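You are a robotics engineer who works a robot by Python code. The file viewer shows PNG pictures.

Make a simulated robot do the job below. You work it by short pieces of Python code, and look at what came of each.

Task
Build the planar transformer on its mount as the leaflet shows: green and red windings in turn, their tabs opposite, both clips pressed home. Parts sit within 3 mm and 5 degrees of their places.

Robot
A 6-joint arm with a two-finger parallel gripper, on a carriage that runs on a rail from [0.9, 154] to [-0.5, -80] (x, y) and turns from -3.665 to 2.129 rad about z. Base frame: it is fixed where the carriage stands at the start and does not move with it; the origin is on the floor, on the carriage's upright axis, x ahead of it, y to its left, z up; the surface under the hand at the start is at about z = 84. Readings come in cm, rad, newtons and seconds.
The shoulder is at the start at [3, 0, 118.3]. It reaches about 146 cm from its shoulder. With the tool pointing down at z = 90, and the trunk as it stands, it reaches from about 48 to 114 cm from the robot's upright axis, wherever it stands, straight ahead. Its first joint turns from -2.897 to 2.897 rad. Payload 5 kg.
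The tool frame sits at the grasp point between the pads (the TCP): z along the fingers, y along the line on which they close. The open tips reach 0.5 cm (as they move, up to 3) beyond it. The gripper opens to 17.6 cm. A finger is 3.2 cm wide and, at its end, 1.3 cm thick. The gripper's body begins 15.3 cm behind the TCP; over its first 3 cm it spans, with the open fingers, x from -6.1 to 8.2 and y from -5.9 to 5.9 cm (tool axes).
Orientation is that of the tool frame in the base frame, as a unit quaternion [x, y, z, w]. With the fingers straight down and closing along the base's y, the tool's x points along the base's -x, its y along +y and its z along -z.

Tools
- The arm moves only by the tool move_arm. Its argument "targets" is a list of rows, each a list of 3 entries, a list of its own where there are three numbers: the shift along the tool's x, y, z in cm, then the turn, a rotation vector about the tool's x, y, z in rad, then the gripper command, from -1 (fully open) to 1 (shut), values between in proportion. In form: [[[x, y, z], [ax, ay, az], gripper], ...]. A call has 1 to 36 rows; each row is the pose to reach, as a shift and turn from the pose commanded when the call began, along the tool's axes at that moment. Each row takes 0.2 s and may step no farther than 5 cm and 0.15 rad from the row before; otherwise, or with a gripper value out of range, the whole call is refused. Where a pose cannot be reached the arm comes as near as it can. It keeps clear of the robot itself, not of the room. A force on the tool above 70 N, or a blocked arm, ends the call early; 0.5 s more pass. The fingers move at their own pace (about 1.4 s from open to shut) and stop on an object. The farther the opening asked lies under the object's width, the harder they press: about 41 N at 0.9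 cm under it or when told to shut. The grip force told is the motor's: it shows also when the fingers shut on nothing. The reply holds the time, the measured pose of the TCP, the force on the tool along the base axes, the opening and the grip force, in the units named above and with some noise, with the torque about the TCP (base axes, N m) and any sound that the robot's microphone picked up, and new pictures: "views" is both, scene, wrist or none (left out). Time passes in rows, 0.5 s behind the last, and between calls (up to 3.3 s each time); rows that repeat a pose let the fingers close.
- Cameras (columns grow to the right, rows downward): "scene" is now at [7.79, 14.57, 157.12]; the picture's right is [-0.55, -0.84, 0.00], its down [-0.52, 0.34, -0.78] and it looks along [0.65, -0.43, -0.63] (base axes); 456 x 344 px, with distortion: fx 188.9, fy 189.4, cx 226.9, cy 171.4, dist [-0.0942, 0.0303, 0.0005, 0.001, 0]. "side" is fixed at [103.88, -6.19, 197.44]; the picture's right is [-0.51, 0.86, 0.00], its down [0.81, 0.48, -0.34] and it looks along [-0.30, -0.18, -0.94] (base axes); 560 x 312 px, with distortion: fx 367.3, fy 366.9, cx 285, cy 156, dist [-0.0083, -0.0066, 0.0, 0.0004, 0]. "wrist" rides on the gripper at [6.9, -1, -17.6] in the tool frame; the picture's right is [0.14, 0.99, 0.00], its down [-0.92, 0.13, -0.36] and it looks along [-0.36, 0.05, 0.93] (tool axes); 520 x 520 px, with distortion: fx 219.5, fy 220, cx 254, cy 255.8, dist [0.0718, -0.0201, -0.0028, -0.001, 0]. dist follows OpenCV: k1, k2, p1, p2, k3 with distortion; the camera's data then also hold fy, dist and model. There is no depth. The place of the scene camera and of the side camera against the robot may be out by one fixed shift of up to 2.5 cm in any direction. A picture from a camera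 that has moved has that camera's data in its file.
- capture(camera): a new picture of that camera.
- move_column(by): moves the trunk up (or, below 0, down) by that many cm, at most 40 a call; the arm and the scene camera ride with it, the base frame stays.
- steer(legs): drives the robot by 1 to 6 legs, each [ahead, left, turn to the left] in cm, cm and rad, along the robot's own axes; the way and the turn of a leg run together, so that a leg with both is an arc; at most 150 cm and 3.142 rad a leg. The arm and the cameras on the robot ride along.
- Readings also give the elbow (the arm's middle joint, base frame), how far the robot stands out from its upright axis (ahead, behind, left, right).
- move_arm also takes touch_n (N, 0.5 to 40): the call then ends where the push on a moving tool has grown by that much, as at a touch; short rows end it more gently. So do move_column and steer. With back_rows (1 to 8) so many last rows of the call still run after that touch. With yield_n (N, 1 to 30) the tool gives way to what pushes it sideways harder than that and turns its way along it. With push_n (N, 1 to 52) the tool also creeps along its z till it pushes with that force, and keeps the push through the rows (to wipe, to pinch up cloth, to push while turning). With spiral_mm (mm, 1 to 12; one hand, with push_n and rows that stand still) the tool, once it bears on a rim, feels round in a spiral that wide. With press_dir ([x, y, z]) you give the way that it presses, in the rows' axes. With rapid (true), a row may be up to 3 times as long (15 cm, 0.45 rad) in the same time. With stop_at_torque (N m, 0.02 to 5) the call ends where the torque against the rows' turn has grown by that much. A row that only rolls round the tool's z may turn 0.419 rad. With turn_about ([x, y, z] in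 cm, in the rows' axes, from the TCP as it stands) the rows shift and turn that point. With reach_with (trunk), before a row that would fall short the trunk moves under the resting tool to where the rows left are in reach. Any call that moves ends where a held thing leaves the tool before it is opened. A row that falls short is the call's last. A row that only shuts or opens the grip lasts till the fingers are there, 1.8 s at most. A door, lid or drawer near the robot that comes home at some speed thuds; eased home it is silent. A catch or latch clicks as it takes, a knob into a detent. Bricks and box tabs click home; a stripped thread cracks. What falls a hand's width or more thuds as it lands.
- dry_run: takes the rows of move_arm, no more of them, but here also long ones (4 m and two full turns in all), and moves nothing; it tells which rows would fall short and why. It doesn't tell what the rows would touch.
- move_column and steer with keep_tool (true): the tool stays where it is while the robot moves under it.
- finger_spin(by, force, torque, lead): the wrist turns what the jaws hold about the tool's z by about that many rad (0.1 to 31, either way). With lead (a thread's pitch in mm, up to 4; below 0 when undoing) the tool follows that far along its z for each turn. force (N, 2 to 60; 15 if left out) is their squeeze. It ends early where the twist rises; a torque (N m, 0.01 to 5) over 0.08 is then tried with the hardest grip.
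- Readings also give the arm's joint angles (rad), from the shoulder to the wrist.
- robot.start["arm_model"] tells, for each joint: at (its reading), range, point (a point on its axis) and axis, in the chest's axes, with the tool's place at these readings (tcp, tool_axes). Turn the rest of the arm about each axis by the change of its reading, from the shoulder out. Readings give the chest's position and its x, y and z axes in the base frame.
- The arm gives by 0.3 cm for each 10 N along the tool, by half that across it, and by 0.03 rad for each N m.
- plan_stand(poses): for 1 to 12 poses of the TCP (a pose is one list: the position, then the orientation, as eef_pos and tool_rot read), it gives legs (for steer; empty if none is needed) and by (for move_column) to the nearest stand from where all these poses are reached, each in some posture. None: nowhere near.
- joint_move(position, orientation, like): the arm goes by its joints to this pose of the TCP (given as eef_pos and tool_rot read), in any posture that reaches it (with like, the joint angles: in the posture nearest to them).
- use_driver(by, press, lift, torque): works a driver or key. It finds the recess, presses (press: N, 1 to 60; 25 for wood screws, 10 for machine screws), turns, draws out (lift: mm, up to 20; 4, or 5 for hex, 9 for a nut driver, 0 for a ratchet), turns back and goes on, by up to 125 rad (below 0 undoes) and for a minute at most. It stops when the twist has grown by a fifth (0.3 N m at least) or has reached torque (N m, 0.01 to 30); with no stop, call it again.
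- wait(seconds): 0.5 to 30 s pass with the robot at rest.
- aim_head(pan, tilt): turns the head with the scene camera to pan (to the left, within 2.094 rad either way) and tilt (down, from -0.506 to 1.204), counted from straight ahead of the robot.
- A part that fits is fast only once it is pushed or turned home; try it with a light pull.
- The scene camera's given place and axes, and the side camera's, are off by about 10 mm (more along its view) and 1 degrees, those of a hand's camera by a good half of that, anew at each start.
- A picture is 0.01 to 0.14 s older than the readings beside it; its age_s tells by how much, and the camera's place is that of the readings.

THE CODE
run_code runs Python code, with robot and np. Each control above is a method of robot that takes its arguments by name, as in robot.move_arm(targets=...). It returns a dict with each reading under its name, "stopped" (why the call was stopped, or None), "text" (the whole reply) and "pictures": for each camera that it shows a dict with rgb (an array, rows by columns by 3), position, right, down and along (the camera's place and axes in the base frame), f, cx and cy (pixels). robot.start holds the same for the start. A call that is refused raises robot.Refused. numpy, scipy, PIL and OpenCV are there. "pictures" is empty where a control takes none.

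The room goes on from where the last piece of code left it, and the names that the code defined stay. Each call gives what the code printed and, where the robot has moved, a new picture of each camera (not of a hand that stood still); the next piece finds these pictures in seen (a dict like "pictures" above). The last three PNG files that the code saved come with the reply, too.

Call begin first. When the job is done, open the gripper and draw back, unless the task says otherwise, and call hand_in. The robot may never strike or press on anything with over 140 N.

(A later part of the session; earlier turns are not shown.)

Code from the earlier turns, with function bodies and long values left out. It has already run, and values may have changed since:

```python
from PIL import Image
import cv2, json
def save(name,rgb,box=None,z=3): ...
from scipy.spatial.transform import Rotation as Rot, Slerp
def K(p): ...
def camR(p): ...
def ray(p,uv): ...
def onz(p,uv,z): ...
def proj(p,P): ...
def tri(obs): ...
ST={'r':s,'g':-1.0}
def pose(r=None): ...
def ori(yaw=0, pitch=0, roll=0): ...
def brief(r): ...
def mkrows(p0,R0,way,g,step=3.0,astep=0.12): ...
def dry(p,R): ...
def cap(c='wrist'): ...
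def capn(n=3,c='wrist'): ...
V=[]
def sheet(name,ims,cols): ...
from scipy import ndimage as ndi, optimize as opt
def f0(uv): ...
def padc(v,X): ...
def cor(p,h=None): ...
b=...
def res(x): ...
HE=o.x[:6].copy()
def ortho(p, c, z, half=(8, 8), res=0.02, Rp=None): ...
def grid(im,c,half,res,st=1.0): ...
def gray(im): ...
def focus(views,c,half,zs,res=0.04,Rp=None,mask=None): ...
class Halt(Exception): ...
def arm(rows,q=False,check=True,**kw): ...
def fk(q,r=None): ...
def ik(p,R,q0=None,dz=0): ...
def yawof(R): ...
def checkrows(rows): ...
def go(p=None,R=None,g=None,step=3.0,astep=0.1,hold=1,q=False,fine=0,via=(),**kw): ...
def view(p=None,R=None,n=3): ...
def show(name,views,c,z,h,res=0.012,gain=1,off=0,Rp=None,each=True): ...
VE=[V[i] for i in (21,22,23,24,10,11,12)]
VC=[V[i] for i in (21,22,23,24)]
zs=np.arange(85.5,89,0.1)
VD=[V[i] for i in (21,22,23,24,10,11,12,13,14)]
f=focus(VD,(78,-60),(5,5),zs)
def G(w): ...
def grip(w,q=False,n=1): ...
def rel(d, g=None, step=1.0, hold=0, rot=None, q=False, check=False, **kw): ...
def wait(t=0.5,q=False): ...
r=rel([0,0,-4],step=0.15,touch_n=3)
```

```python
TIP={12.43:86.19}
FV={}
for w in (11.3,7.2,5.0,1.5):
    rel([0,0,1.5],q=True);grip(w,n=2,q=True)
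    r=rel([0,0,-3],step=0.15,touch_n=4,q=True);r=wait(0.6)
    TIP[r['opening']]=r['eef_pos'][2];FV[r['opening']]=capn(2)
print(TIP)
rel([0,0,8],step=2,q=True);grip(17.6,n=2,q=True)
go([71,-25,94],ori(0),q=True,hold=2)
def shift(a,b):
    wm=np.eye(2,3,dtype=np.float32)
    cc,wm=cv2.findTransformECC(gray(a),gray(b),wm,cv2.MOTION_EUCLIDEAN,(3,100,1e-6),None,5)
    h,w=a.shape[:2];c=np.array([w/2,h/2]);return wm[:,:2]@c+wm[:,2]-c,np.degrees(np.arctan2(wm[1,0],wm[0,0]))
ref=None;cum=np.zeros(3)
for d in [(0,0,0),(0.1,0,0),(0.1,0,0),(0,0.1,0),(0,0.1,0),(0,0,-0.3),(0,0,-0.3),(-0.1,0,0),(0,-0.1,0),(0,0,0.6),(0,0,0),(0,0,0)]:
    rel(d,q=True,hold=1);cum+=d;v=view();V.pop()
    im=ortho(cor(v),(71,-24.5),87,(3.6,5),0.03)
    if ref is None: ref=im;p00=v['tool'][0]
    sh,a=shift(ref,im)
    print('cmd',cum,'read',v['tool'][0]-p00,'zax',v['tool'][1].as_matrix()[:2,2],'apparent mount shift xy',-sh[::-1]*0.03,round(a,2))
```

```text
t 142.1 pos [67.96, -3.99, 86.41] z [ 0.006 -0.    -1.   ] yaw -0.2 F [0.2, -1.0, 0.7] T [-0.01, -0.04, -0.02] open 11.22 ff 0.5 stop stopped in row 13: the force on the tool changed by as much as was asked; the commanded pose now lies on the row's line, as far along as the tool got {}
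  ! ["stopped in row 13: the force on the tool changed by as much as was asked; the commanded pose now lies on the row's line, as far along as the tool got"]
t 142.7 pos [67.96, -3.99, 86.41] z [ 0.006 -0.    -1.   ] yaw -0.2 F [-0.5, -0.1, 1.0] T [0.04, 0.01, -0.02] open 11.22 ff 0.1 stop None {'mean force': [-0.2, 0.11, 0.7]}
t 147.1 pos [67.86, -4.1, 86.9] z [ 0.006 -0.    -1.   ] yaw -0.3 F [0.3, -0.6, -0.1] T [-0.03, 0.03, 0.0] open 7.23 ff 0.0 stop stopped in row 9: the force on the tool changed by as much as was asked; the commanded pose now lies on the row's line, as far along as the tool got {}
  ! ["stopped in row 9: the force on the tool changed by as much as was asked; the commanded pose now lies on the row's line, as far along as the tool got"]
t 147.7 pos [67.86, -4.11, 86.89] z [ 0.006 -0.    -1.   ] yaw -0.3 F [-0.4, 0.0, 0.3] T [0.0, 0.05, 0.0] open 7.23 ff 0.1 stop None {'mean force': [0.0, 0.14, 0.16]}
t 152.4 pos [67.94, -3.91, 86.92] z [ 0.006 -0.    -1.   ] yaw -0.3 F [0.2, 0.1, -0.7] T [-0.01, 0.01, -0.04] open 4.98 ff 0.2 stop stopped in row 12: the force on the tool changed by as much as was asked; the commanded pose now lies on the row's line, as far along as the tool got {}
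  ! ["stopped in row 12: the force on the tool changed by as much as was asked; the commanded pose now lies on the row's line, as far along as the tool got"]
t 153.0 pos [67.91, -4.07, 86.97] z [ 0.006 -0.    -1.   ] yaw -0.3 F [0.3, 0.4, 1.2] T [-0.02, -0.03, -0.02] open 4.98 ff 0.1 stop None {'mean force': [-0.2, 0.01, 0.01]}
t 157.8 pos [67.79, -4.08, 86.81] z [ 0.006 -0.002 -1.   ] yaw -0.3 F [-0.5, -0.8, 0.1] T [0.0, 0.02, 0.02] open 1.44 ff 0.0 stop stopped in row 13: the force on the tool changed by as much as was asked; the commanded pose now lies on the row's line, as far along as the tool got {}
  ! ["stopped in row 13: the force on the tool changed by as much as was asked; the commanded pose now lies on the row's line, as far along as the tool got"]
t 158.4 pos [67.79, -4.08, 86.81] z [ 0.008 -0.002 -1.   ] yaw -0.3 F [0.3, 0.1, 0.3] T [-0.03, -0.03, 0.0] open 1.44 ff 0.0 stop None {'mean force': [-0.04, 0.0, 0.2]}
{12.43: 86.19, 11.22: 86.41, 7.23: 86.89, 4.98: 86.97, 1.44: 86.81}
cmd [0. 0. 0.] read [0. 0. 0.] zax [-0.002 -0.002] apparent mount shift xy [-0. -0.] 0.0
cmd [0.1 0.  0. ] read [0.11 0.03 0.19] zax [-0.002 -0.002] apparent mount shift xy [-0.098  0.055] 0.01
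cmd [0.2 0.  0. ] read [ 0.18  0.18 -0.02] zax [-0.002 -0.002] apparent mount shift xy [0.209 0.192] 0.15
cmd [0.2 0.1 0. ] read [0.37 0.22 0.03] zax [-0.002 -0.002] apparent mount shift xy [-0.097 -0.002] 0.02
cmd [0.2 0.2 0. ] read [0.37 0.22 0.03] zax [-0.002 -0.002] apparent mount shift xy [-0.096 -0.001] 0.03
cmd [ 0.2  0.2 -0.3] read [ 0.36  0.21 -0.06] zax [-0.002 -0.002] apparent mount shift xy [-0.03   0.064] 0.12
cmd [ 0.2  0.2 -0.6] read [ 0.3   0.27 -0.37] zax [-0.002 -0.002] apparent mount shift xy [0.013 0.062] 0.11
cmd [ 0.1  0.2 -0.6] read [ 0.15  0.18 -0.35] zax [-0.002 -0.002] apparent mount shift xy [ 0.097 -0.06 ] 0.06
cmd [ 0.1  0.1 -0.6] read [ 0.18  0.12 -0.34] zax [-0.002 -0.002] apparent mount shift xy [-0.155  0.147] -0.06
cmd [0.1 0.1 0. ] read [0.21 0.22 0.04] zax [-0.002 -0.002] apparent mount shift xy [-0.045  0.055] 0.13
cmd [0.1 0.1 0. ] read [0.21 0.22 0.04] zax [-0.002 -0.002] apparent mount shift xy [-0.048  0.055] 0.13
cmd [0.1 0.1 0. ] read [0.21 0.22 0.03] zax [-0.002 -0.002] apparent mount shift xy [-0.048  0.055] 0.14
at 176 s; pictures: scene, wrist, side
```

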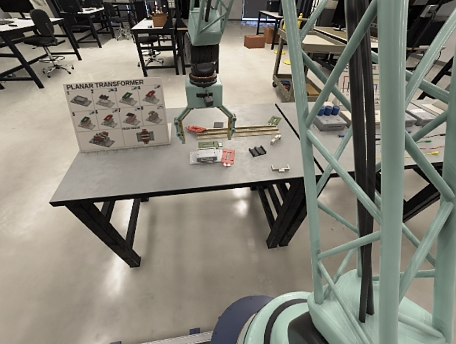

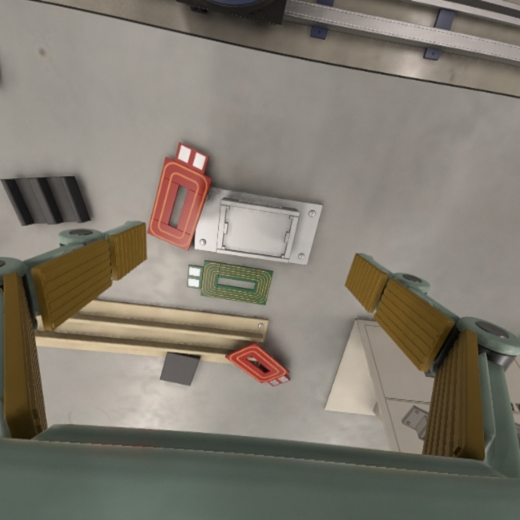

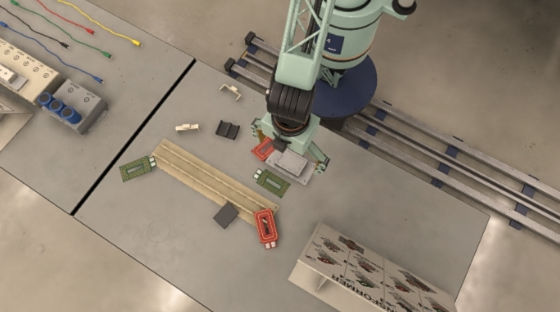

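```python
ref=None;cum=np.zeros(3)
for d in [(0,0,0),(0.1,0,0),(0.1,0,0),(0.1,0,0),(0,0.1,0),(0,0.1,0),(0,0.1,0),(-0.1,0,0),(-0.1,0,0),(0,-0.1,0),(0,-0.1,0),(-0.1,-0.1,0),(0,0,0)]:
    rel(d,q=True,hold=1);cum+=d;v=view();V.pop()
    if ref is None: v00=v
    vv=dict(v00);vv['rgb']=v['rgb']
    im=ortho(cor(vv),(71,-24.5),87,(3.6,5),0.03)
    if ref is None: ref=im;p00=v['tool'][0]
    sh,a=shift(ref,im)
    print('cmd',cum,'true',sh[::-1]*0.03,round(a,2),'read',v['tool'][0]-p00,'cam',v['position']-v00['position'],'camrot',Rot.from_matrix(camR(v)@camR(v00).T).as_rotvec()*1000,ST['r']['joint angles'])
```

```text
cmd [0. 0. 0.] true [-0. -0.] -0.0 read [0. 0. 0.] cam [0. 0. 0.] camrot [-0.  0. -0.] [-0.22, 0.517, 0.0, 1.911, -0.005, 0.714, 0.23]
cmd [0.1 0.  0. ] true [ 0.001 -0.002] 0.01 read [0. 0. 0.] cam [0. 0. 0.] camrot [-0.047 -0.    -0.018] [-0.22, 0.517, 0.0, 1.913, -0.005, 0.714, 0.23]
cmd [0.2 0.  0. ] true [ 0.098 -0.02 ] -0.02 read [ 0.12 -0.11  0.01] cam [ 0.1   0.05 -0.08] camrot [-0.365  0.646  1.163] [-0.22, 0.518, 0.0, 1.909, -0.005, 0.716, 0.229]
cmd [0.3 0.  0. ] true [0.212 0.058] -0.07 read [ 0.19 -0.02  0.01] cam [ 0.12  0.15 -0.04] camrot [-1.034  1.521  1.362] [-0.22, 0.52, 0.0, 1.908, -0.005, 0.717, 0.23]
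cmd [0.3 0.1 0. ] true [0.359 0.14 ] 0.01 read [0.46 0.02 0.06] cam [0.37 0.27 0.17] camrot [0.831 0.575 2.298] [-0.222, 0.52, 0.0, 1.902, -0.005, 0.721, 0.23]
cmd [0.3 0.2 0. ] true [0.26  0.158] -0.06 read [0.28 0.09 0.17] cam [0.32 0.21 0.08] camrot [0.136 1.029 0.849] [-0.222, 0.518, 0.0, 1.906, -0.005, 0.719, 0.23]
cmd [0.3 0.3 0. ] true [0.286 0.287] -0.02 read [0.36 0.2  0.13] cam [0.32 0.14 0.18] camrot [ 1.002 -0.376  0.541] [-0.223, 0.518, 0.0, 1.904, -0.005, 0.719, 0.232]
cmd [0.2 0.3 0. ] true [0.188 0.304] 0.0 read [0.   0.23 0.2 ] cam [0.13 0.21 0.07] camrot [0.648 0.391 0.802] [-0.223, 0.518, 0.0, 1.906, -0.005, 0.719, 0.234]
cmd [0.1 0.3 0. ] true [0.055 0.323] -0.0 read [0.   0.38 0.24] cam [0.16 0.33 0.14] camrot [1.672 1.761 2.664] [-0.225, 0.517, 0.0, 1.909, -0.005, 0.717, 0.234]
cmd [0.1 0.2 0. ] true [0.065 0.23 ] 0.05 read [0.03 0.08 0.21] cam [0.1  0.16 0.29] camrot [1.855 1.796 0.495] [-0.223, 0.515, 0.0, 1.909, -0.005, 0.719, 0.232]
cmd [0.1 0.1 0. ] true [0.02 0.13] 0.0 read [-0.05  0.02  0.04] cam [-0.02  0.1   0.13] camrot [-0.078  0.904  0.077] [-0.222, 0.517, 0.0, 1.911, -0.005, 0.716, 0.232]
cmd [0. 0. 0.] true [0.002 0.035] -0.01 read [ 0.06 -0.01  0.09] cam [0.13 0.05 0.11] camrot [-1.188  0.212 -0.131] [-0.22, 0.515, 0.0, 1.911, -0.005, 0.716, 0.23]
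cmd [0. 0. 0.] true [0.001 0.035] -0.0 read [ 0.06 -0.01  0.09] cam [0.13 0.05 0.11] camrot [-1.284  0.252 -0.147] [-0.22, 0.515, 0.0, 1.911, -0.005, 0.716, 0.23]
at 189 s; pictures: scene, wrist, side
```

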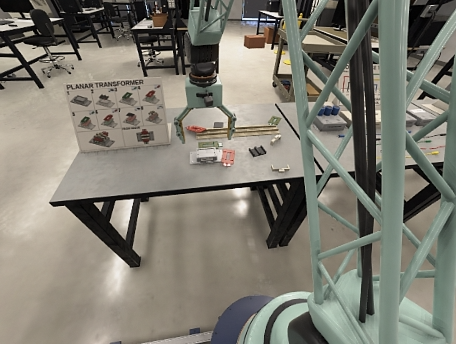

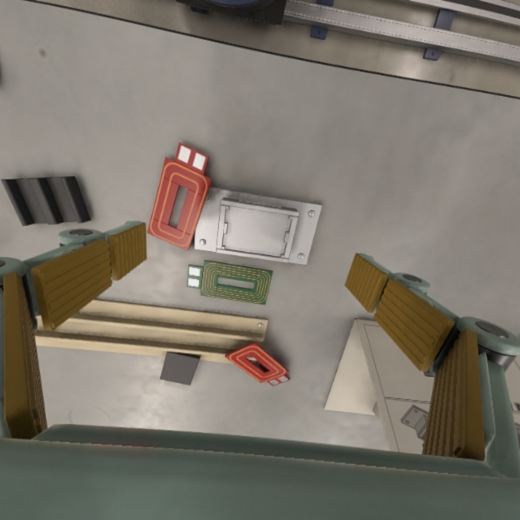

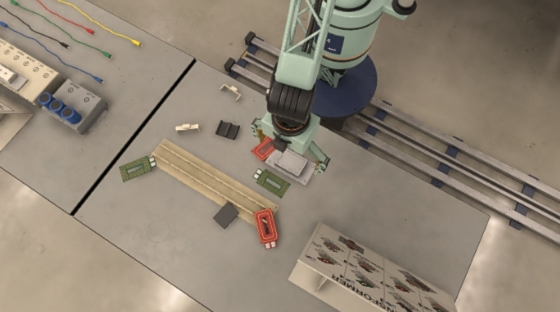

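```python
def ext(w): return 2.98-(10-np.sqrt(100-(w/2-2.2)**2))
def B(x0,x1,y0,y1,z0,z1): return np.array([[x0,y0,z0],[x1,y1,z1]],float)
def inside(P,boxes,e=0):
    m=np.zeros(len(P),bool)
    for b in boxes: m|=np.all((P>b[0]+e)&(P<b[1]-e),1)
    return m
def rayhit(o,P,boxes,e=0.004,tmax=0.9999):
    d=P-o;d=np.where(np.abs(d)<1e-9,1e-9,d);m=np.zeros(len(P),bool)
    for b in boxes:
        t0=(b[0]+e-o)/d;t1=(b[1]-e-o)/d
        tn=np.minimum(t0,t1).max(1);tf=np.maximum(t0,t1).min(1)
        m|=(tn<tf)&(tn<tmax)&(tf>0)
    return m
def samples(boxes,sp=0.2):
    # convex edges as (box, axis, side1, side2, t)
    S=[]
    for bi,b in enumerate(boxes):
        for ax in range(3):
            L=b[1,ax]-b[0,ax]
            if L<0.45: continue
            a1,a2=[k for k in range(3) if k!=ax]
            ts=np.linspace(0.15/L,1-0.15/L,max(2,int(L/sp)))
            for s1 in(0,1):
                for s2 in(0,1):
                    F=np.zeros((len(ts),3));F[:,ax]=ts;F[:,a1]=s1;F[:,a2]=s2
                    P=b[0]+F*(b[1]-b[0]);n1=np.eye(3)[a1]*(2*s1-1);n2=np.eye(3)[a2]*(2*s2-1)
                    ok=~(inside(P+.01*n1-.01*n2,boxes)|inside(P-.01*n1+.01*n2,boxes)|inside(P+.01*n1+.01*n2,boxes))
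                    for f in F[ok]: S.append(np.r_[bi,f,np.eye(3)[ax],n1,n2])
    return np.array(S)
def spts(S,boxes):
    bb=np.array(boxes)[S[:,0].astype(int)];return bb[:,0]+S[:,1:4]*(bb[:,1]-bb[:,0])
def fproj(p,P):
    cc=(P-p['position'])@camR(p);x=cc[:,0]/cc[:,2];y=cc[:,1]/cc[:,2]
    k1,k2,p1,p2,k3=p['dist'];r2=x*x+y*y;f=1+k1*r2+k2*r2*r2
    return np.stack([(x*f+2*p1*x*y+p2*(r2+2*x*x))*p['f']+p['cx'],(y*f+p1*(r2+2*y*y)+2*p2*x*y)*p['fy']+p['cy']],1)
def findedges(c,boxes,S,pos,R,rng,sil=True,sel=None,thr=5):
    P=spts(S,boxes);o=R.inv().apply(c['position']-pos);d=o-P
    f1=(d*S[:,7:10]).sum(1)>0;f2=(d*S[:,10:13]).sum(1)>0
    ok=((f1!=f2) if sil else (f1|f2))&~rayhit(o,P,boxes)
    if sel is not None: ok&=sel(P,S,c)
    S=S[ok];P=P[ok];W=R.apply(P)+pos if len(P) else np.zeros((0,3))
    if not len(P): return S,np.zeros((0,2)),np.zeros((0,2)),np.zeros(0)
    uv=fproj(c,W);t=fproj(c,W+R.apply(S[:,4:7])*0.1)-uv;t/=np.linalg.norm(t,axis=1)[:,None];n=np.c_[-t[:,1],t[:,0]]
    ks=np.arange(-rng-1,rng+1.01,0.25);im=np.asarray(c['rgb'],np.float32);pr=0
    for dt in(-1,0,1):
        Q=(uv+dt*t)[:,None]+ks[None,:,None]*n[:,None]
        pr=pr+cv2.remap(im,Q[...,0].astype(np.float32),Q[...,1].astype(np.float32),cv2.INTER_CUBIC)/3
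    g=np.linalg.norm(ndi.gaussian_filter1d(pr,1.6,axis=1,order=1)*4,axis=2)/np.sqrt(3)
    pk=np.zeros_like(g);pk[:,1:-1]=(g[:,1:-1]>=g[:,2:])&(g[:,1:-1]>g[:,:-2])
    sc=g*pk*np.exp(-.5*(ks/rng)**2*1.5)*(np.abs(ks)<=rng);j=sc.argmax(1).clip(1,len(ks)-2);i=np.arange(len(j))
    a,b,cc_=g[i,j-1],g[i,j],g[i,j+1];off=ks[j]+0.25*np.clip(0.5*(a-cc_)/(a-2*b+cc_-1e-9),-1,1)
    good=(sc[i,j]>0)&(b>thr)&(uv.min(1)>4)&(uv.max(1)<515)
    return S[good],(uv+off[:,None]*n)[good],n[good],np.clip(b/20,0.3,1)[good]
def fit(views,model,pos,R,dims=None,free='xyzabc',fd=(),rngs=(5,3,2,1.5),sil=True,sel=None,jit=0,q=False,draw=None,prior=None,corr=True):
    dims=dict(dims or {});pos=np.array(pos,float);C=[cor(v) if corr else v for v in views];idx=['xyzabc'.index(k) for k in free]
    S=samples(model(dims));J=np.zeros((len(C),3));pos0=pos.copy();R00=R
    def un(x):
        d=np.zeros(6);d[idx]=x[:len(idx)];D=dict(dims)
        for k,v in zip(fd,x[len(idx):]): D[k]=dims[k]+v
        j=J+x[len(idx)+len(fd):].reshape(-1,3) if jit else J
        return pos+d[:3],Rot.from_rotvec(d[3:])*R,D,j
    for rng in rngs:
        E=[findedges(c,model(dims),S,pos+J[k],R,rng,sil,sel) for k,c in enumerate(C)]
        def f(x):
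            p,Q,D,j=un(x);bx=model(D);out=[]
            for k,(c,(s_,uv,n,w)) in enumerate(zip(C,E)):
                if len(s_): out.append(((fproj(c,Q.apply(spts(s_,bx))+p+j[k])-uv)*n).sum(1)*w)
            if jit: out.append(j.ravel()/jit*0.4)
            if prior is not None: out.append(np.r_[p-pos0,(Q*R00.inv()).as_rotvec()]/np.array(prior))
            return np.concatenate(out)
        o=opt.least_squares(f,np.zeros(len(idx)+len(fd)+(3*len(C) if jit else 0)),loss='soft_l1',f_scale=0.3)
        pos,R,dims,J=un(o.x)
    M=R.as_matrix()
    if not q: print('pos',pos,'yaw',round(np.degrees(np.arctan2(M[1,0],M[0,0])),2),'n',M[:,2],{k:round(dims[k],3) for k in fd},'med',round(np.median(np.abs(o.fun)),3),len(o.fun))
    if draw: sheet(draw,[overlay(c,[(model(dims),pos+J[k],R)],E[k][1]) for k,c in enumerate(C[:6])],min(3,len(C)))
    return pos,R,dims,J
def overlay(c,objs,pts=None,size=520,pad=12):
    U=[]
    for boxes,pos,R in objs:
        S=samples(boxes,0.12);P=spts(S,boxes);o=R.inv().apply(c['position']-pos)
        U.append(fproj(c,R.apply(P[~rayhit(o,P,boxes)])+pos))
    A=np.concatenate(U);m=(A.min(0)+A.max(0))/2;h=(A.max(0)-A.min(0)).max()/2+pad;z=size/(2*h)
    Mx=np.array([[-z,0,size/2+z*m[0]],[0,-z,size/2+z*m[1]]])
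    im=np.clip(cv2.warpAffine(np.asarray(c['rgb'],np.float32),Mx,(size,size),flags=cv2.INTER_CUBIC),0,255).astype(np.uint8)
    for u,col in zip(U,[(0,255,255),(255,0,255),(255,255,0),(0,0,255)]):
        for a in u: cv2.circle(im,tuple(np.round(Mx[:,:2]@a+Mx[:,2]).astype(int).tolist()),1,col,-1)
    if pts is not None:
        for a in pts: cv2.circle(im,tuple(np.round(Mx[:,:2]@a+Mx[:,2]).astype(int).tolist()),1,(255,0,0),-1)
    return im
def Rz(a): return Rot.from_euler('z',a,degrees=True)
def mE(D):
    x,y,h,t,l,c=[D[k] for k in('x','y','h','t','l','c')]
    return [B(-x,x,-y,y,0,t),B(-x,x,-y,-y+l,t,h),B(-x,x,y-l,y,t,h),B(-x,x,-c,c,t,h)]
DE=dict(x=2.5,y=3.2,h=1.6,t=0.5,l=0.5,c=0.5)
def mB(D):   # origin at the slot's middle, top face at z=0, tab toward +x
    x,y,sx,sy,tx,ty,t=[D[k] for k in('x','y','sx','sy','tx','ty','t')]
    return [B(-x,-sx,-y,y,-t,0),B(sx,x,-y,y,-t,0),B(-sx,sx,-y,-sy,-t,0),B(-sx,sx,sy,y,-t,0),B(x,tx,-ty,ty,-t,0)]
DB=dict(x=4.7,y=2.65,sx=2.6,sy=0.58,tx=6.7,ty=1.7,t=0.2)
gA=fit([V[i] for i in(0,1,2,3,5,6,4,7)],mB,(79.2,-26.25,84.25),Rz(-93.7),DB,fd=('x','y','sx','sy','tx','ty','t'),jit=0.1,draw='a.png',rngs=(2.5,2,1.5,1.5))
Ec=fit([V[i] for i in(21,22,23,24,10,11,12,13,14,9)],mE,(71.55,-48.2,84.0),Rz(10),DE,free='xyzc',fd=('x','y','h','t','l','c'),jit=0.1,draw='b.png',sil=False,rngs=(2.5,2,1.5,1.5))
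print(gA[3],Ec[3])
```

```text
pos [ 79.165 -26.245  84.365] yaw -93.54 n [-0.002 -0.011  1.   ] {'x': np.float64(4.701), 'y': np.float64(2.744), 'sx': np.float64(2.539), 'sy': np.float64(0.559), 'tx': np.float64(6.5), 'ty': np.float64(1.713), 't': np.float64(0.258)} med 0.105 1839
pos [ 71.472 -48.196  84.596] yaw 10.22 n [0. 0. 1.] {'x': np.float64(2.511), 'y': np.float64(3.285), 'h': np.float64(1.125), 't': np.float64(0.104), 'l': np.float64(0.448), 'c': np.float64(0.43)} med 0.166 2781
[[ 0.027 -0.04   0.066]
 [ 0.043  0.039 -0.097]
 [ 0.019 -0.011 -0.136]
 [ 0.039 -0.081 -0.119]
 [-0.083 -0.04   0.185]
 [ 0.015  0.04   0.137]
 [-0.03   0.076 -0.159]
 [-0.06   0.014  0.239]] [[-0.194 -0.086  0.449]
 [ 0.01  -0.112  0.027]
 [ 0.069 -0.098 -0.232]
 [ 0.032 -0.039  0.137]
 [-0.148  0.281 -1.446]
 [-0.116  0.078  0.026]
 [ 0.018  0.058  0.008]
 [-0.042  0.057 -0.04 ]
 [ 0.144  0.155  0.091]
 [ 0.109 -0.286 -0.535]]
at 189 s; pictures: a.png, b.png
```

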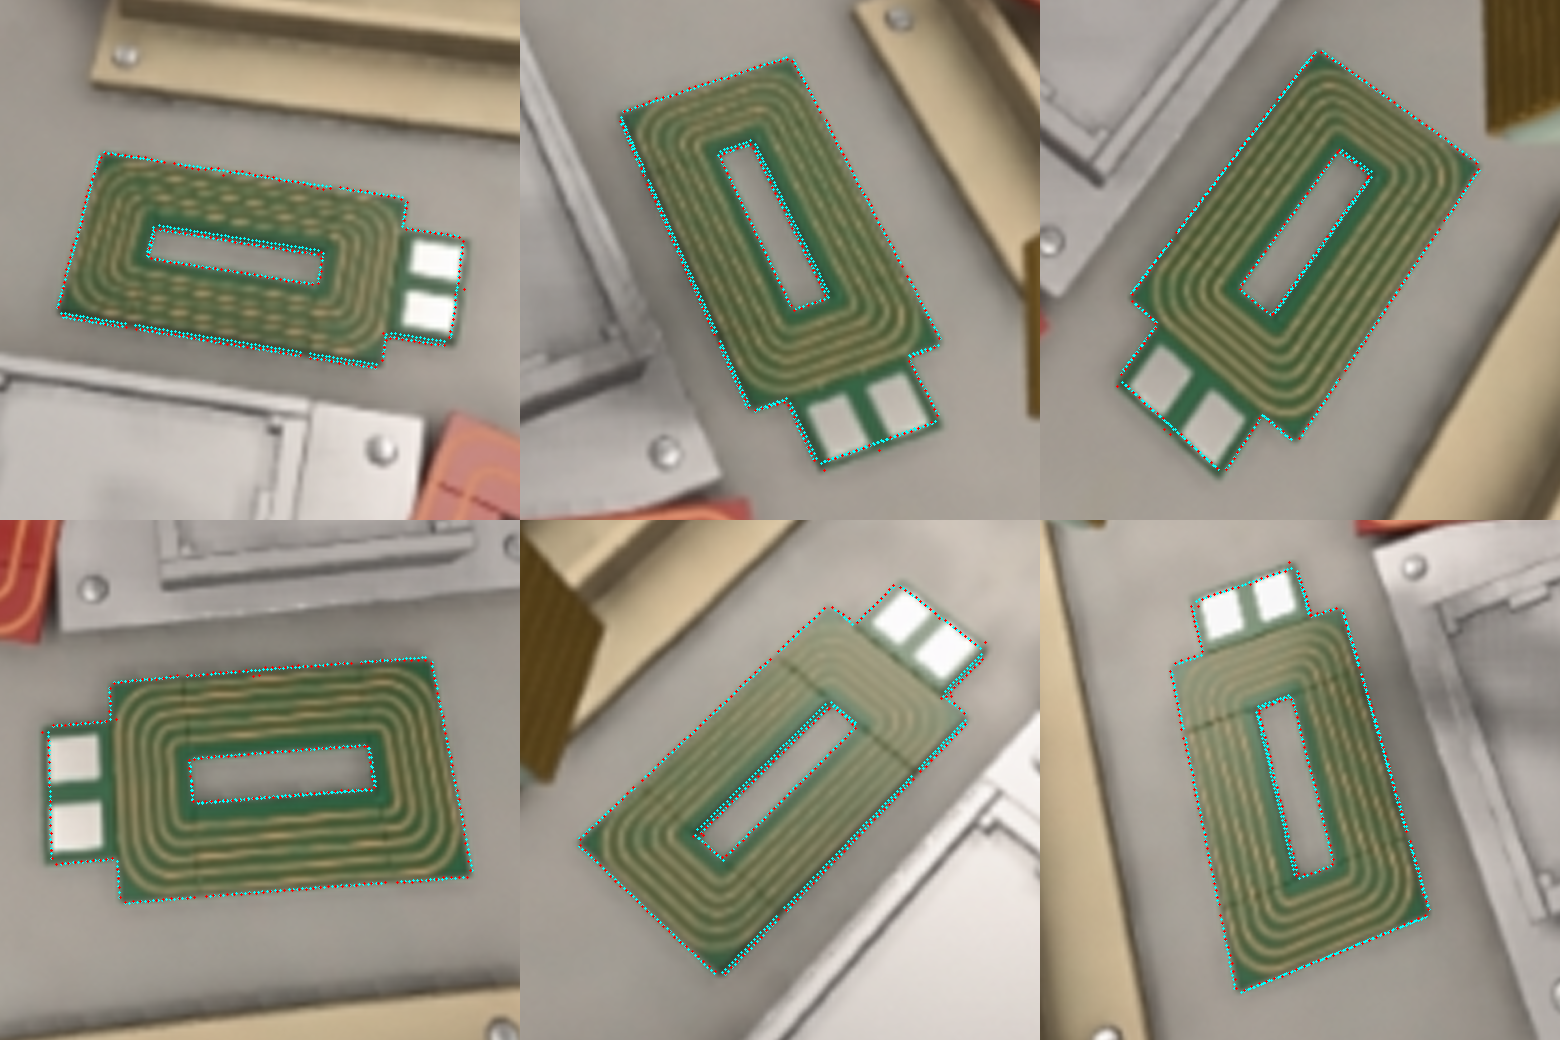

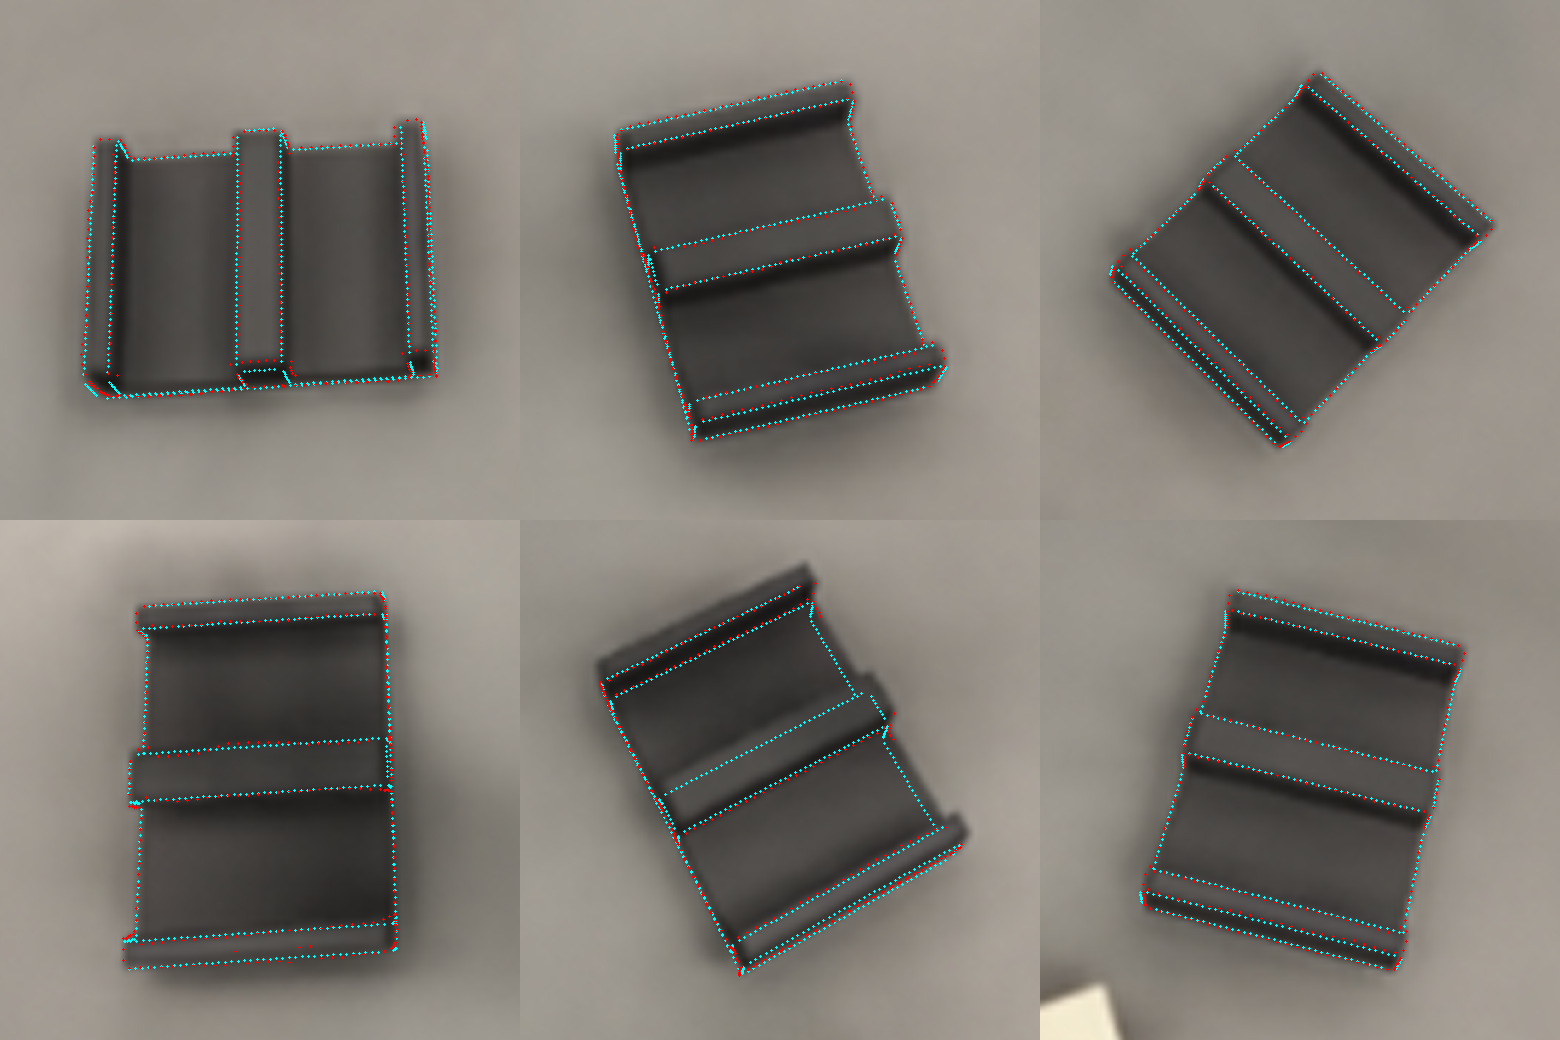

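```python
selB=lambda P,S,c:P[:,0]<6.3
gA=fit([V[i] for i in(0,1,2,3,5,6,4,7,8)],mB,(79.165,-26.245,84.25),Rz(-93.54),DB,free='xyzc',fd=('x','y','sx','sy','ty','t'),jit=0.03,rngs=(2.5,2,1.5,1.5),sel=selB)
go([71.5,-48.2,95],ori(10),q=True)
grip(9,q=True,n=2)
n2=len(V)
view([71.5,-48.2,91],ori(10))
view([75.5,-47.5,91],ori(10))
view([67.5,-49,91.5],ori(10))
view([71.5,-48.2,91.5],ori(10,0,15))
view([71.5,-48.2,91.5],ori(10,0,-15))
view([71.5,-48.2,90],ori(10))
Ec=fit(V[n2:]+V[21:25],mE,(71.5,-48.2,84.03),Rz(10.2),dict(x=2.5,y=3.28,h=1.65,t=0.55,l=0.45,c=0.47),free='xyc',fd=('x','y','h','t','l','c'),jit=0.03,draw='b.png',sil=False,rngs=(2.5,2,1.5,1.5))
print(Ec[3])
```

```text
pos [ 79.179 -26.24   84.356] yaw -93.7 n [ 0. -0.  1.] {'x': np.float64(4.709), 'y': np.float64(2.746), 'sx': np.float64(2.541), 'sy': np.float64(0.558), 'ty': np.float64(1.714), 't': np.float64(0.249)} med 0.113 1877
pos [ 71.487 -48.12   84.03 ] yaw 10.19 n [0. 0. 1.] {'x': np.float64(2.575), 'y': np.float64(3.358), 'h': np.float64(1.207), 't': np.float64(0.115), 'l': np.float64(0.451), 'c': np.float64(0.426)} med 0.184 2917
[[ 0.027  0.02   0.022]
 [-0.013 -0.242 -0.198]
 [-0.027 -0.005  0.125]
 [-0.005 -0.042 -0.003]
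 [-0.084  0.039  0.11 ]
 [-0.107 -0.007  0.011]
 [ 0.052  0.002  0.269]
 [ 0.083  0.083 -0.06 ]
 [-0.004  0.027 -0.347]
 [ 0.13  -0.132  0.005]]
at 204 s; pictures: scene, wrist, side, b.png
```

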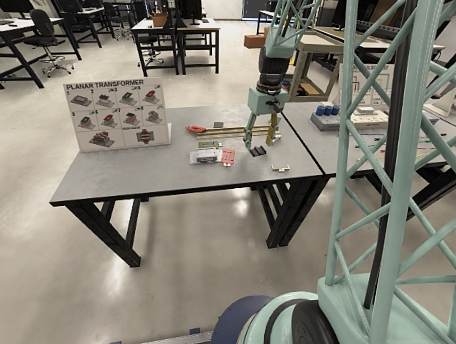

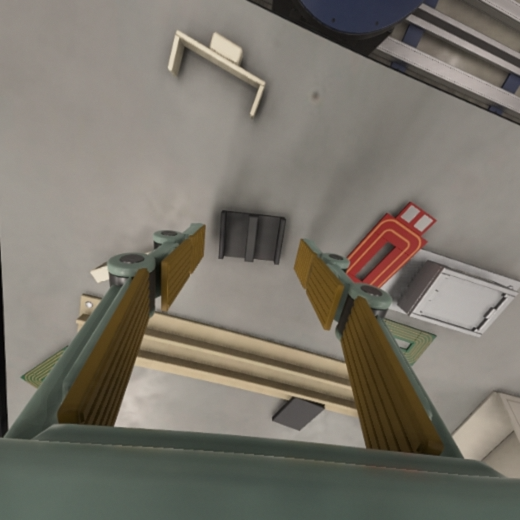

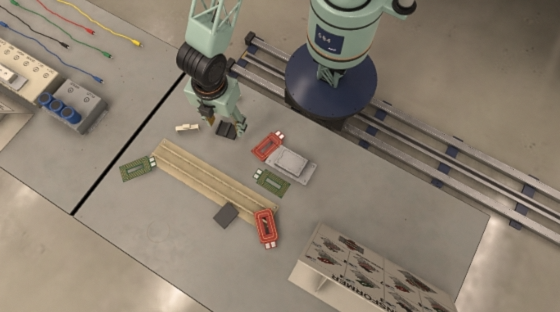

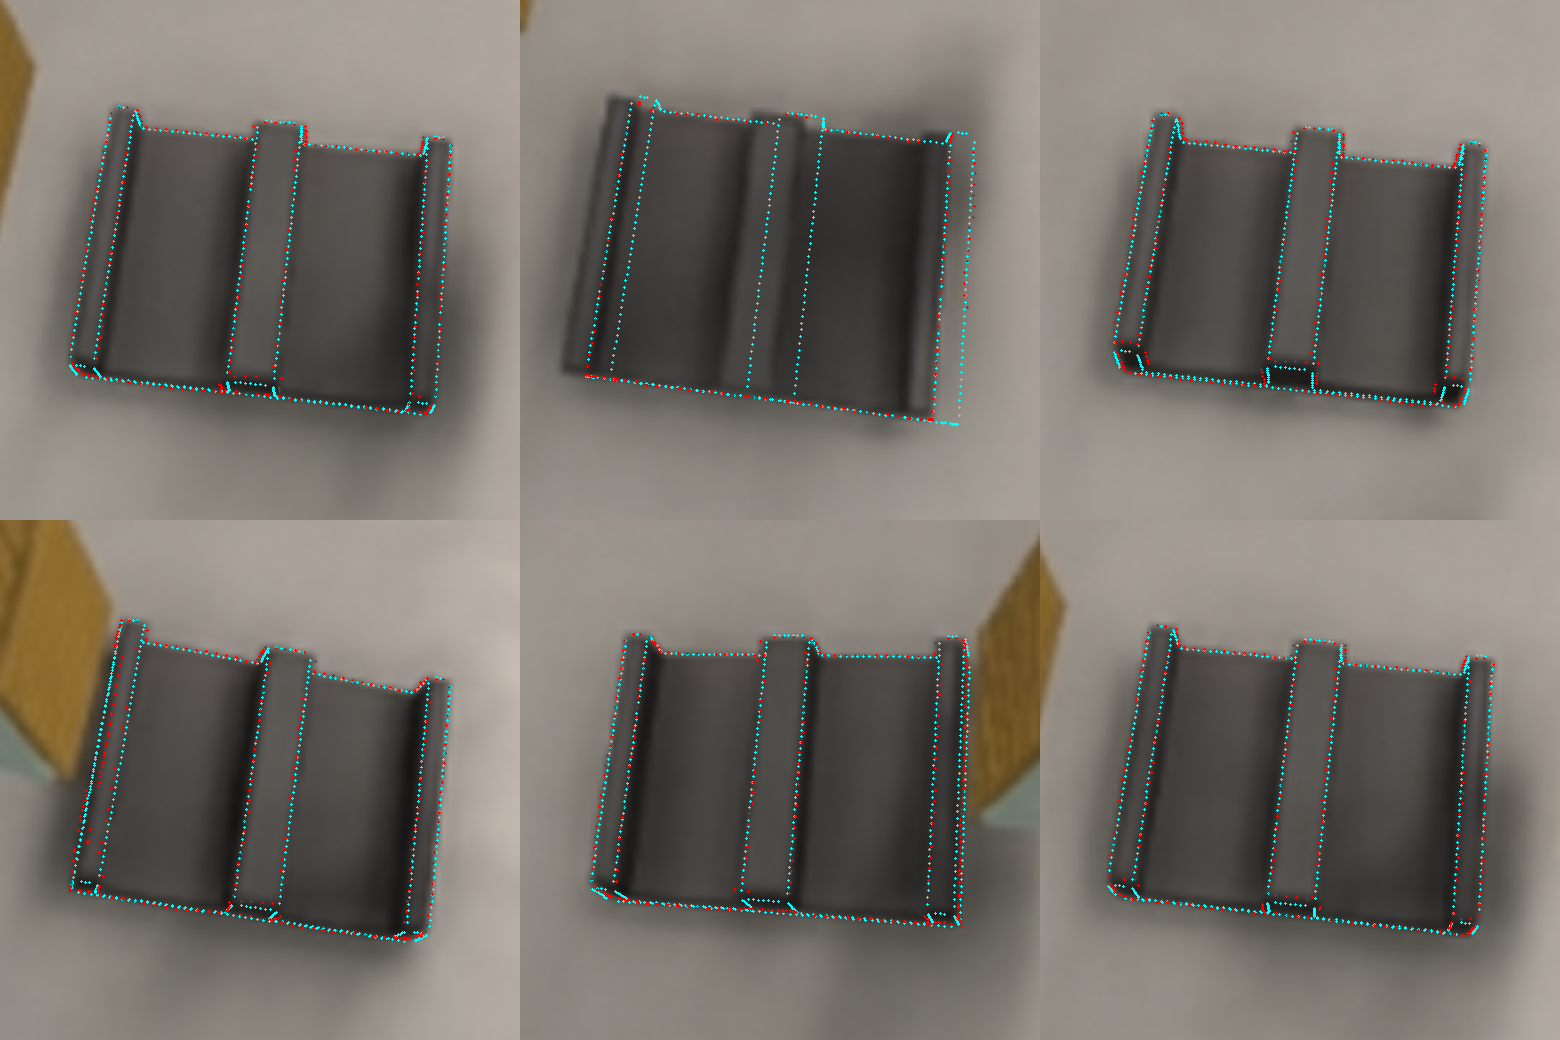

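```python
ps=[v['tool'][1].inv().apply(v['position']-v['tool'][0]) for v in V];Rs=Rot.concatenate([v['tool'][1].inv()*Rot.from_matrix(camR(v)) for v in V])
CT=dict(V[0]);CT['position']=np.mean(ps,0);CT['right'],CT['down'],CT['along']=Rs.mean().as_matrix().T
print(CT['position'],np.std(ps,0),camR(CT).T,cor(CT)['position'])
def intool(v):
    c=dict(CT);c['rgb']=v['rgb'];return c
def mF(w):
    e=ext(w);return [B(-1.6,1.6,w/2,w/2+.4,e-4,e),B(-1.6,1.6,-w/2-.4,-w/2,e-4,e)]
I3=Rot.identity()
ims=[overlay(cor(intool(v)),[(mF(w),np.zeros(3),I3)],size=800) for w,v in list(FV.items())]
sheet('a.png',ims,2)
```

```text
[  6.925  -0.959 -17.674] [0.103 0.096 0.067] [[ 0.138  0.99   0.   ]
 [-0.923  0.129 -0.363]
 [-0.359  0.05   0.932]] [  6.858  -1.107 -17.66 ]
at 204 s; pictures: a.png
```

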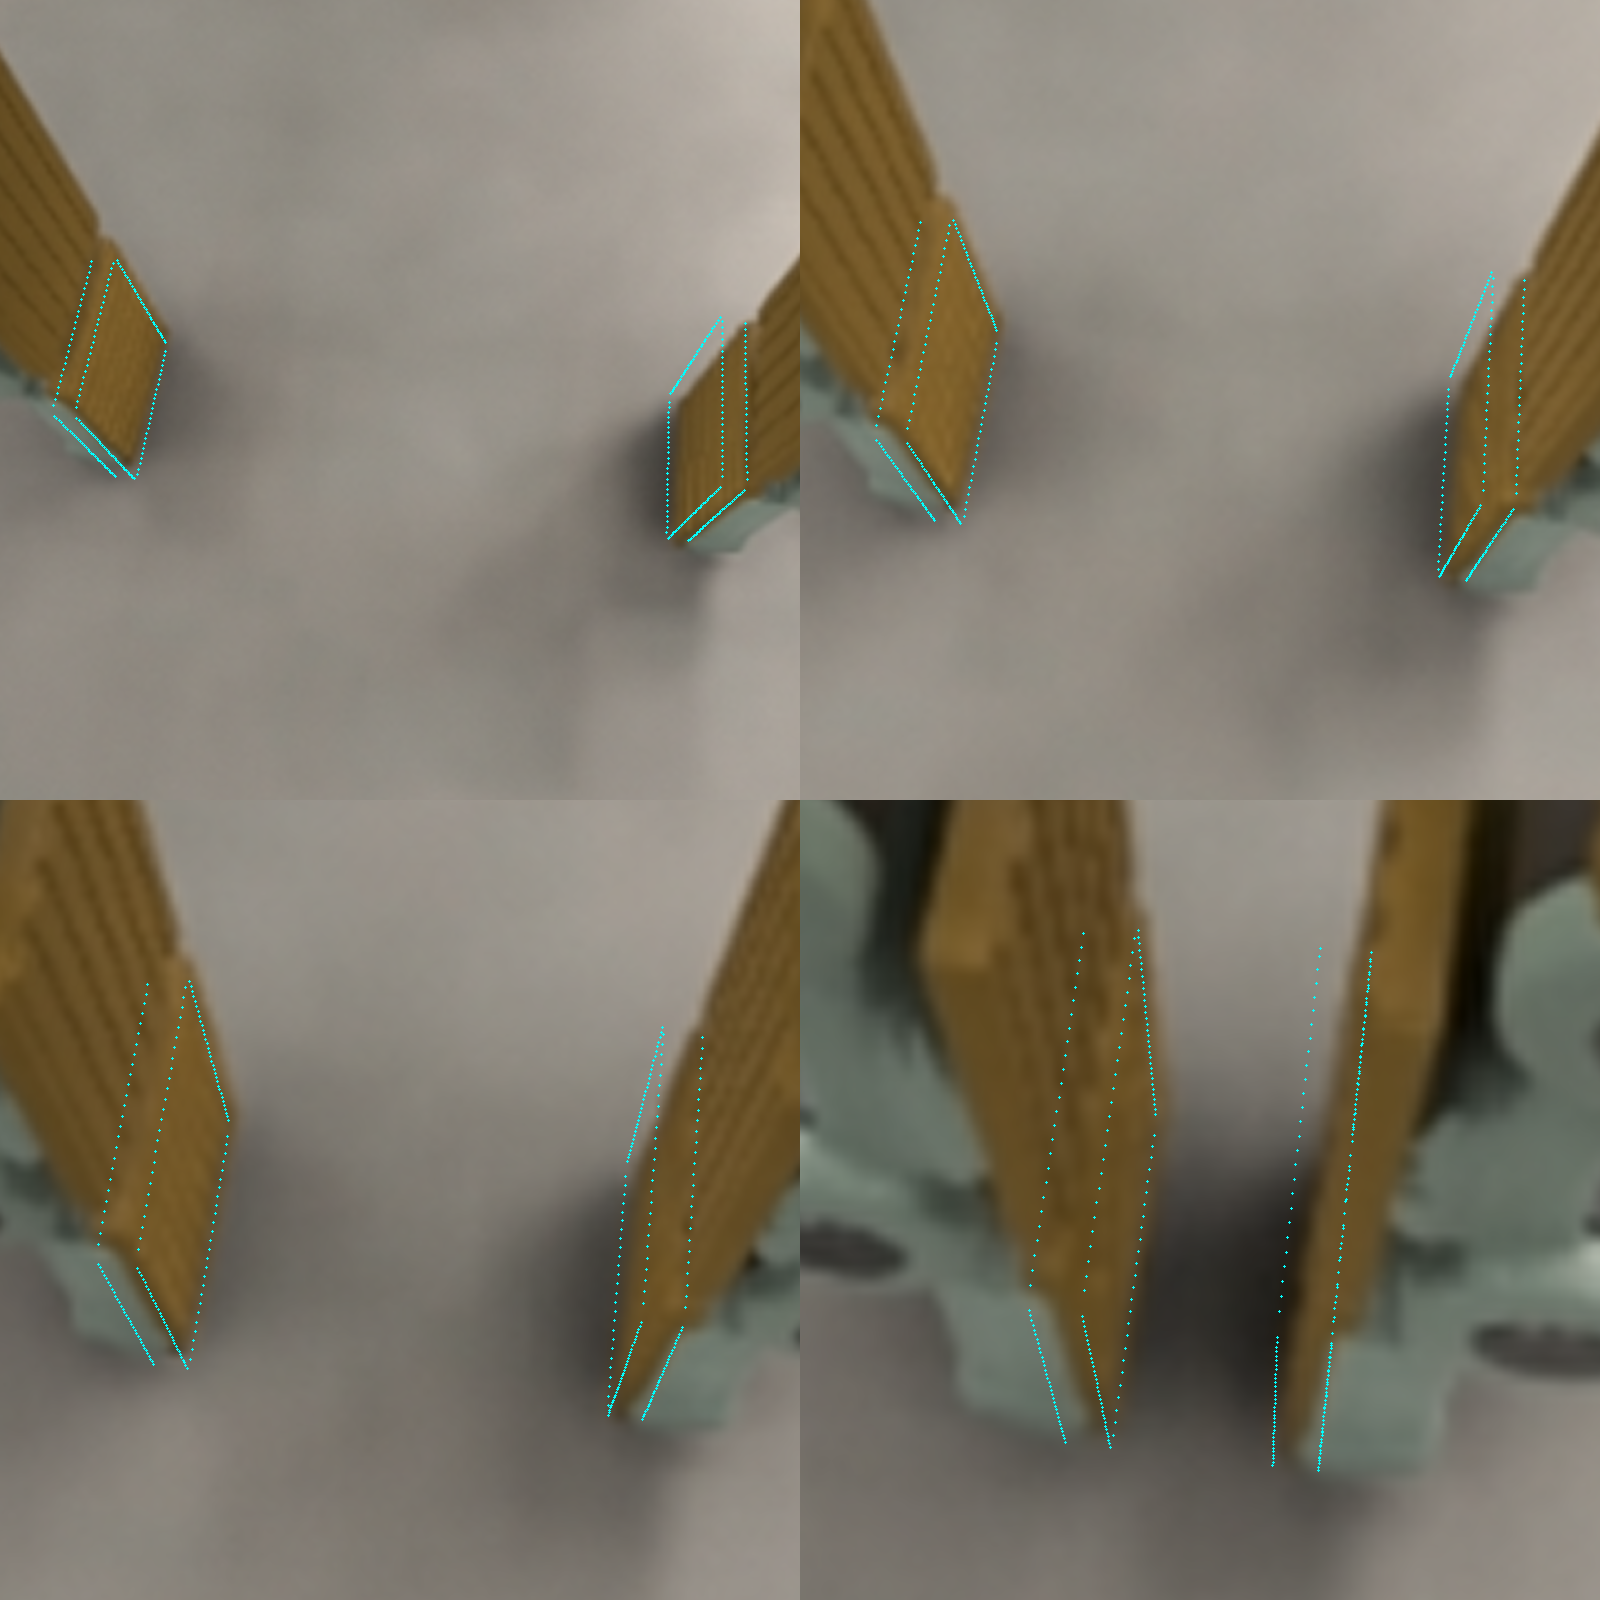

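```python
X1={'g1':[79.7,-32.14,84.27],'g2':[78.02,-32.04,84.27],'r1':[64.25,-31.5,84.87],'r2':[63.76,-33.13,84.77]}
def tr2(a): return tri([(cor(V[i]),uv) for i,uv in a])
for k,a in {'gb1':[(15,(255,162)),(18,(351,108)),(22,(19,162))],'gb2':[(15,(270,165)),(18,(372,106)),(22,(25,149))],
            'rb1':[(20,(148,113)),(6,(413,14)),(0,(292,385))],'rb2':[(20,(162,112)),(6,(427,20)),(0,(300,382))],
            'sc':[(15,(299,223)),(19,(415,46)),(22,(93,147))],'sc2':[(20,(150,211)),(3,(171,95)),(6,(355,124))]}.items():
    X,e=tr2(a);print(k,X,e);X1[k]=X
def padc2(v,X,Xo=None):
    c=cor(v);uv=fproj(c,np.array([X],float))[0];im=v['rgb']
    if ((np.array(X)-c['position'])@c['along'])<5: return None
    x,y=int(round(uv[0])),int(round(uv[1]));h=20
    if min(x,y)<h+1 or max(x,y)>518-h: return None
    sub=im[y-h:y+h+1,x-h:x+h+1];z=4
    big=cv2.resize(sub.astype(np.float32),None,fx=z,fy=z,interpolation=cv2.INTER_CUBIC);mn=big.min(2)
    top=mn[h*z-12:h*z+16,h*z-12:h*z+16].max()
    lab,n=ndi.label(mn>0.5*(top+70))
    best=None;d0=np.linalg.norm(np.array(X)-c['position']);A=(219.5/d0)**2*1.8*z*z
    for i in range(1,n+1):
        m=lab==i
        if m.sum()<A*.45 or m.sum()>A*2.2 or m[0].any() or m[-1].any() or m[:,0].any() or m[:,-1].any(): continue
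        cc=(np.array(ndi.center_of_mass(m))[::-1]+.5)/z-.5+[x-h,y-h]
        d=np.linalg.norm(cc-uv)
        if d<0.7*219.5/d0 and(best is None or d<best[0]): best=(d,cc)
    return best
keys=[k for k in X1 if not k.startswith('sc')]
for it in range(3):
    obs=[(i,j,b[1]) for i,v in enumerate(V) for j,k in enumerate(keys) if (b:=padc2(v,X1[k])) is not None]
    vs=sorted({o_[0] for o_ in obs});nk=len(keys)
    def res(x):
        X=x[6:6+3*nk].reshape(-1,3);Jv=x[6+3*nk:].reshape(-1,6);out=[]
        for a,i in enumerate(vs):
            c=cor(V[i],x[:6]+Jv[a]);js=[o_ for o_ in obs if o_[0]==i]
            e=(fproj(c,X[[o_[1] for o_ in js]])-np.array([o_[2] for o_ in js])).ravel()/0.25
            out.append(np.sign(e)*np.sqrt(2*(np.sqrt(1+e*e)-1)+1e-12))
        out.append((Jv/[.08,.08,.08,.0015,.0015,.0015]).ravel())
        return np.concatenate(out)
    o=opt.least_squares(res,np.r_[HE,np.concatenate([X1[k] for k in keys]),np.zeros(6*len(vs))],x_scale='jac',max_nfev=30)
    HE=o.x[:6].copy()
    for k,X in zip(keys,o.x[6:6+3*nk].reshape(-1,3)): X1[k]=X
    print(len(obs),len(vs),HE,np.sqrt(np.diag(np.linalg.inv(o.jac.T@o.jac)))[:6],o.fun.std())
print(X1)
ims=[overlay(cor(intool(v)),[(mF(w),np.zeros(3),I3)],size=800) for w,v in list(FV.items())[:2]]
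sheet('a.png',ims,2)
```

```text
gb1 [ 92.902 -62.243  84.547] [array([ 2.4, -0.2]), array([ 1.8, -3.4]), array([2.3, 4.7])]
gb2 [ 91.778 -63.537  84.532] [array([2.8, 0.3]), array([ 1. , -3.2]), array([1.8, 4.3])]
rb1 [ 95.058 -16.739  84.261] [array([1.9, 8.5]), array([29.6, -1.6]), array([ 9.6, -8.8])]
rb2 [ 96.356 -16.479  82.811] [array([-2.5,  1.9]), array([17.3, -8.7]), array([-0.2, -7.5])]
sc [ 84.639 -63.581  84.518] [array([2.1, 1.3]), array([-1.1, -5. ]), array([1.9, 3.8])]
sc2 [ 85.752 -21.851  84.513] [array([2.7, 3.3]), array([-3.5, -2.2]), array([-0., -2.])]
Traceback (most recent call last):
  File "code23", line 40, in <module>
    print(len(obs),len(vs),HE,np.sqrt(np.diag(np.linalg.inv(o.jac.T@o.jac)))[:6],o.fun.std())
                                              ~~~~~~~~~~~~~^^^^^^^^^^^^^^^
numpy.linalg.LinAlgError: Singular matrix
at 204 s; pictures: none, as the robot has not moved
```

```python
print(HE,X1)
for k,a in {'gb1':[(15,(255,162)),(18,(351,108)),(22,(19,162))],'gb2':[(15,(270,165)),(18,(372,106)),(22,(25,149))],
            'rb1':[(20,(148,113)),(6,(427,20)),(0,(292,385))],'rb2':[(20,(162,112)),(6,(413,14)),(0,(300,382))]}.items():
    X,e=tr2(a);print(k,X,e);X1[k]=X
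for it in range(3):
    obs=[(i,j,b[1]) for i,v in enumerate(V) for j,k in enumerate(keys) if (b:=padc2(v,X1[k])) is not None]
    vs=sorted({o_[0] for o_ in obs});nk=len(keys);XX=np.concatenate([X1[k] for k in keys])
    o=opt.least_squares(lambda x:np.r_[res(x),(x[6:6+3*nk]-XX)/5],np.r_[HE,XX,np.zeros(6*len(vs))],x_scale='jac',max_nfev=30)
    HE=o.x[:6].copy()
    for k,X in zip(keys,o.x[6:6+3*nk].reshape(-1,3)): X1[k]=X
    print(len(obs),np.bincount([o_[1] for o_ in obs]),len(vs),HE,np.sqrt(np.diag(np.linalg.pinv(o.jac.T@o.jac)))[:6],o.fun.std())
print(X1)
ims=[overlay(cor(intool(v)),[(mF(w),np.zeros(3),I3)],size=800) for w,v in list(FV.items())[:2]]
sheet('a.png',ims,2)
```

```text
[-0.006  0.179  0.081  0.004  0.015  0.005] {'g1': array([ 79.71 , -31.925,  84.45 ]), 'g2': array([ 78.041, -31.853,  84.437]), 'r1': array([ 64.383, -31.63 ,  85.058]), 'r2': array([ 63.928, -33.247,  84.893]), 'gb1': array([ 93.112, -61.972,  84.748]), 'gb2': array([ 92.069, -63.32 ,  84.82 ]), 'rb1': array([ 632349.526, 1140698.77 ,  530540.094]), 'rb2': array([   834.753, -47140.5  ,  75765.659]), 'sc': array([ 84.639, -63.581,  84.518]), 'sc2': array([ 85.752, -21.851,  84.513])}
gb1 [ 93.018 -62.007  84.779] [array([ 0.6, -0.5]), array([ 1.2, -1.2]), array([1.2, 1.9])]
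gb2 [ 91.928 -63.313  84.758] [array([1. , 0.1]), array([ 0.4, -1. ]), array([0.6, 1.5])]
rb1 [ 94.946 -16.85   84.59 ] [array([2.7, 6.9]), array([20.8, -3.6]), array([ 6.5, -5.8])]
rb2 [ 95.933 -15.489  82.086] [array([-5.4,  0.4]), array([23.6, -4.2]), array([  1.9, -10.6])]
104 [18 18 26 28  7  6  1] 30 [ 0.023  0.176 -0.073  0.003  0.014 -0.009] [0.051 0.069 0.135 0.001 0.001 0.001] 0.3129079202828434
115 [20 19 27 29  7  6  6  1] 30 [ 0.006  0.186 -0.067  0.003  0.014 -0.008] [0.042 0.064 0.134 0.001 0.001 0.001] 0.37890313051732416
115 [20 19 27 29  7  6  6  1] 30 [ 0.005  0.186 -0.067  0.003  0.014 -0.008] [0.042 0.064 0.134 0.001 0.001 0.001] 0.3789531872522423
{'g1': array([ 79.805, -31.817,  84.447]), 'g2': array([ 78.115, -31.764,  84.455]), 'r1': array([ 64.391, -31.712,  85.058]), 'r2': array([ 63.953, -33.348,  84.893]), 'gb1': array([ 93.121, -61.9  ,  85.034]), 'gb2': array([ 92.102, -63.263,  85.038]), 'rb1': array([ 95.133, -16.3  ,  84.937]), 'rb2': array([ 96.244, -15.757,  81.912]), 'sc': array([ 84.639, -63.581,  84.518]), 'sc2': array([ 85.752, -21.851,  84.513])}
at 204 s; pictures: a.png
```

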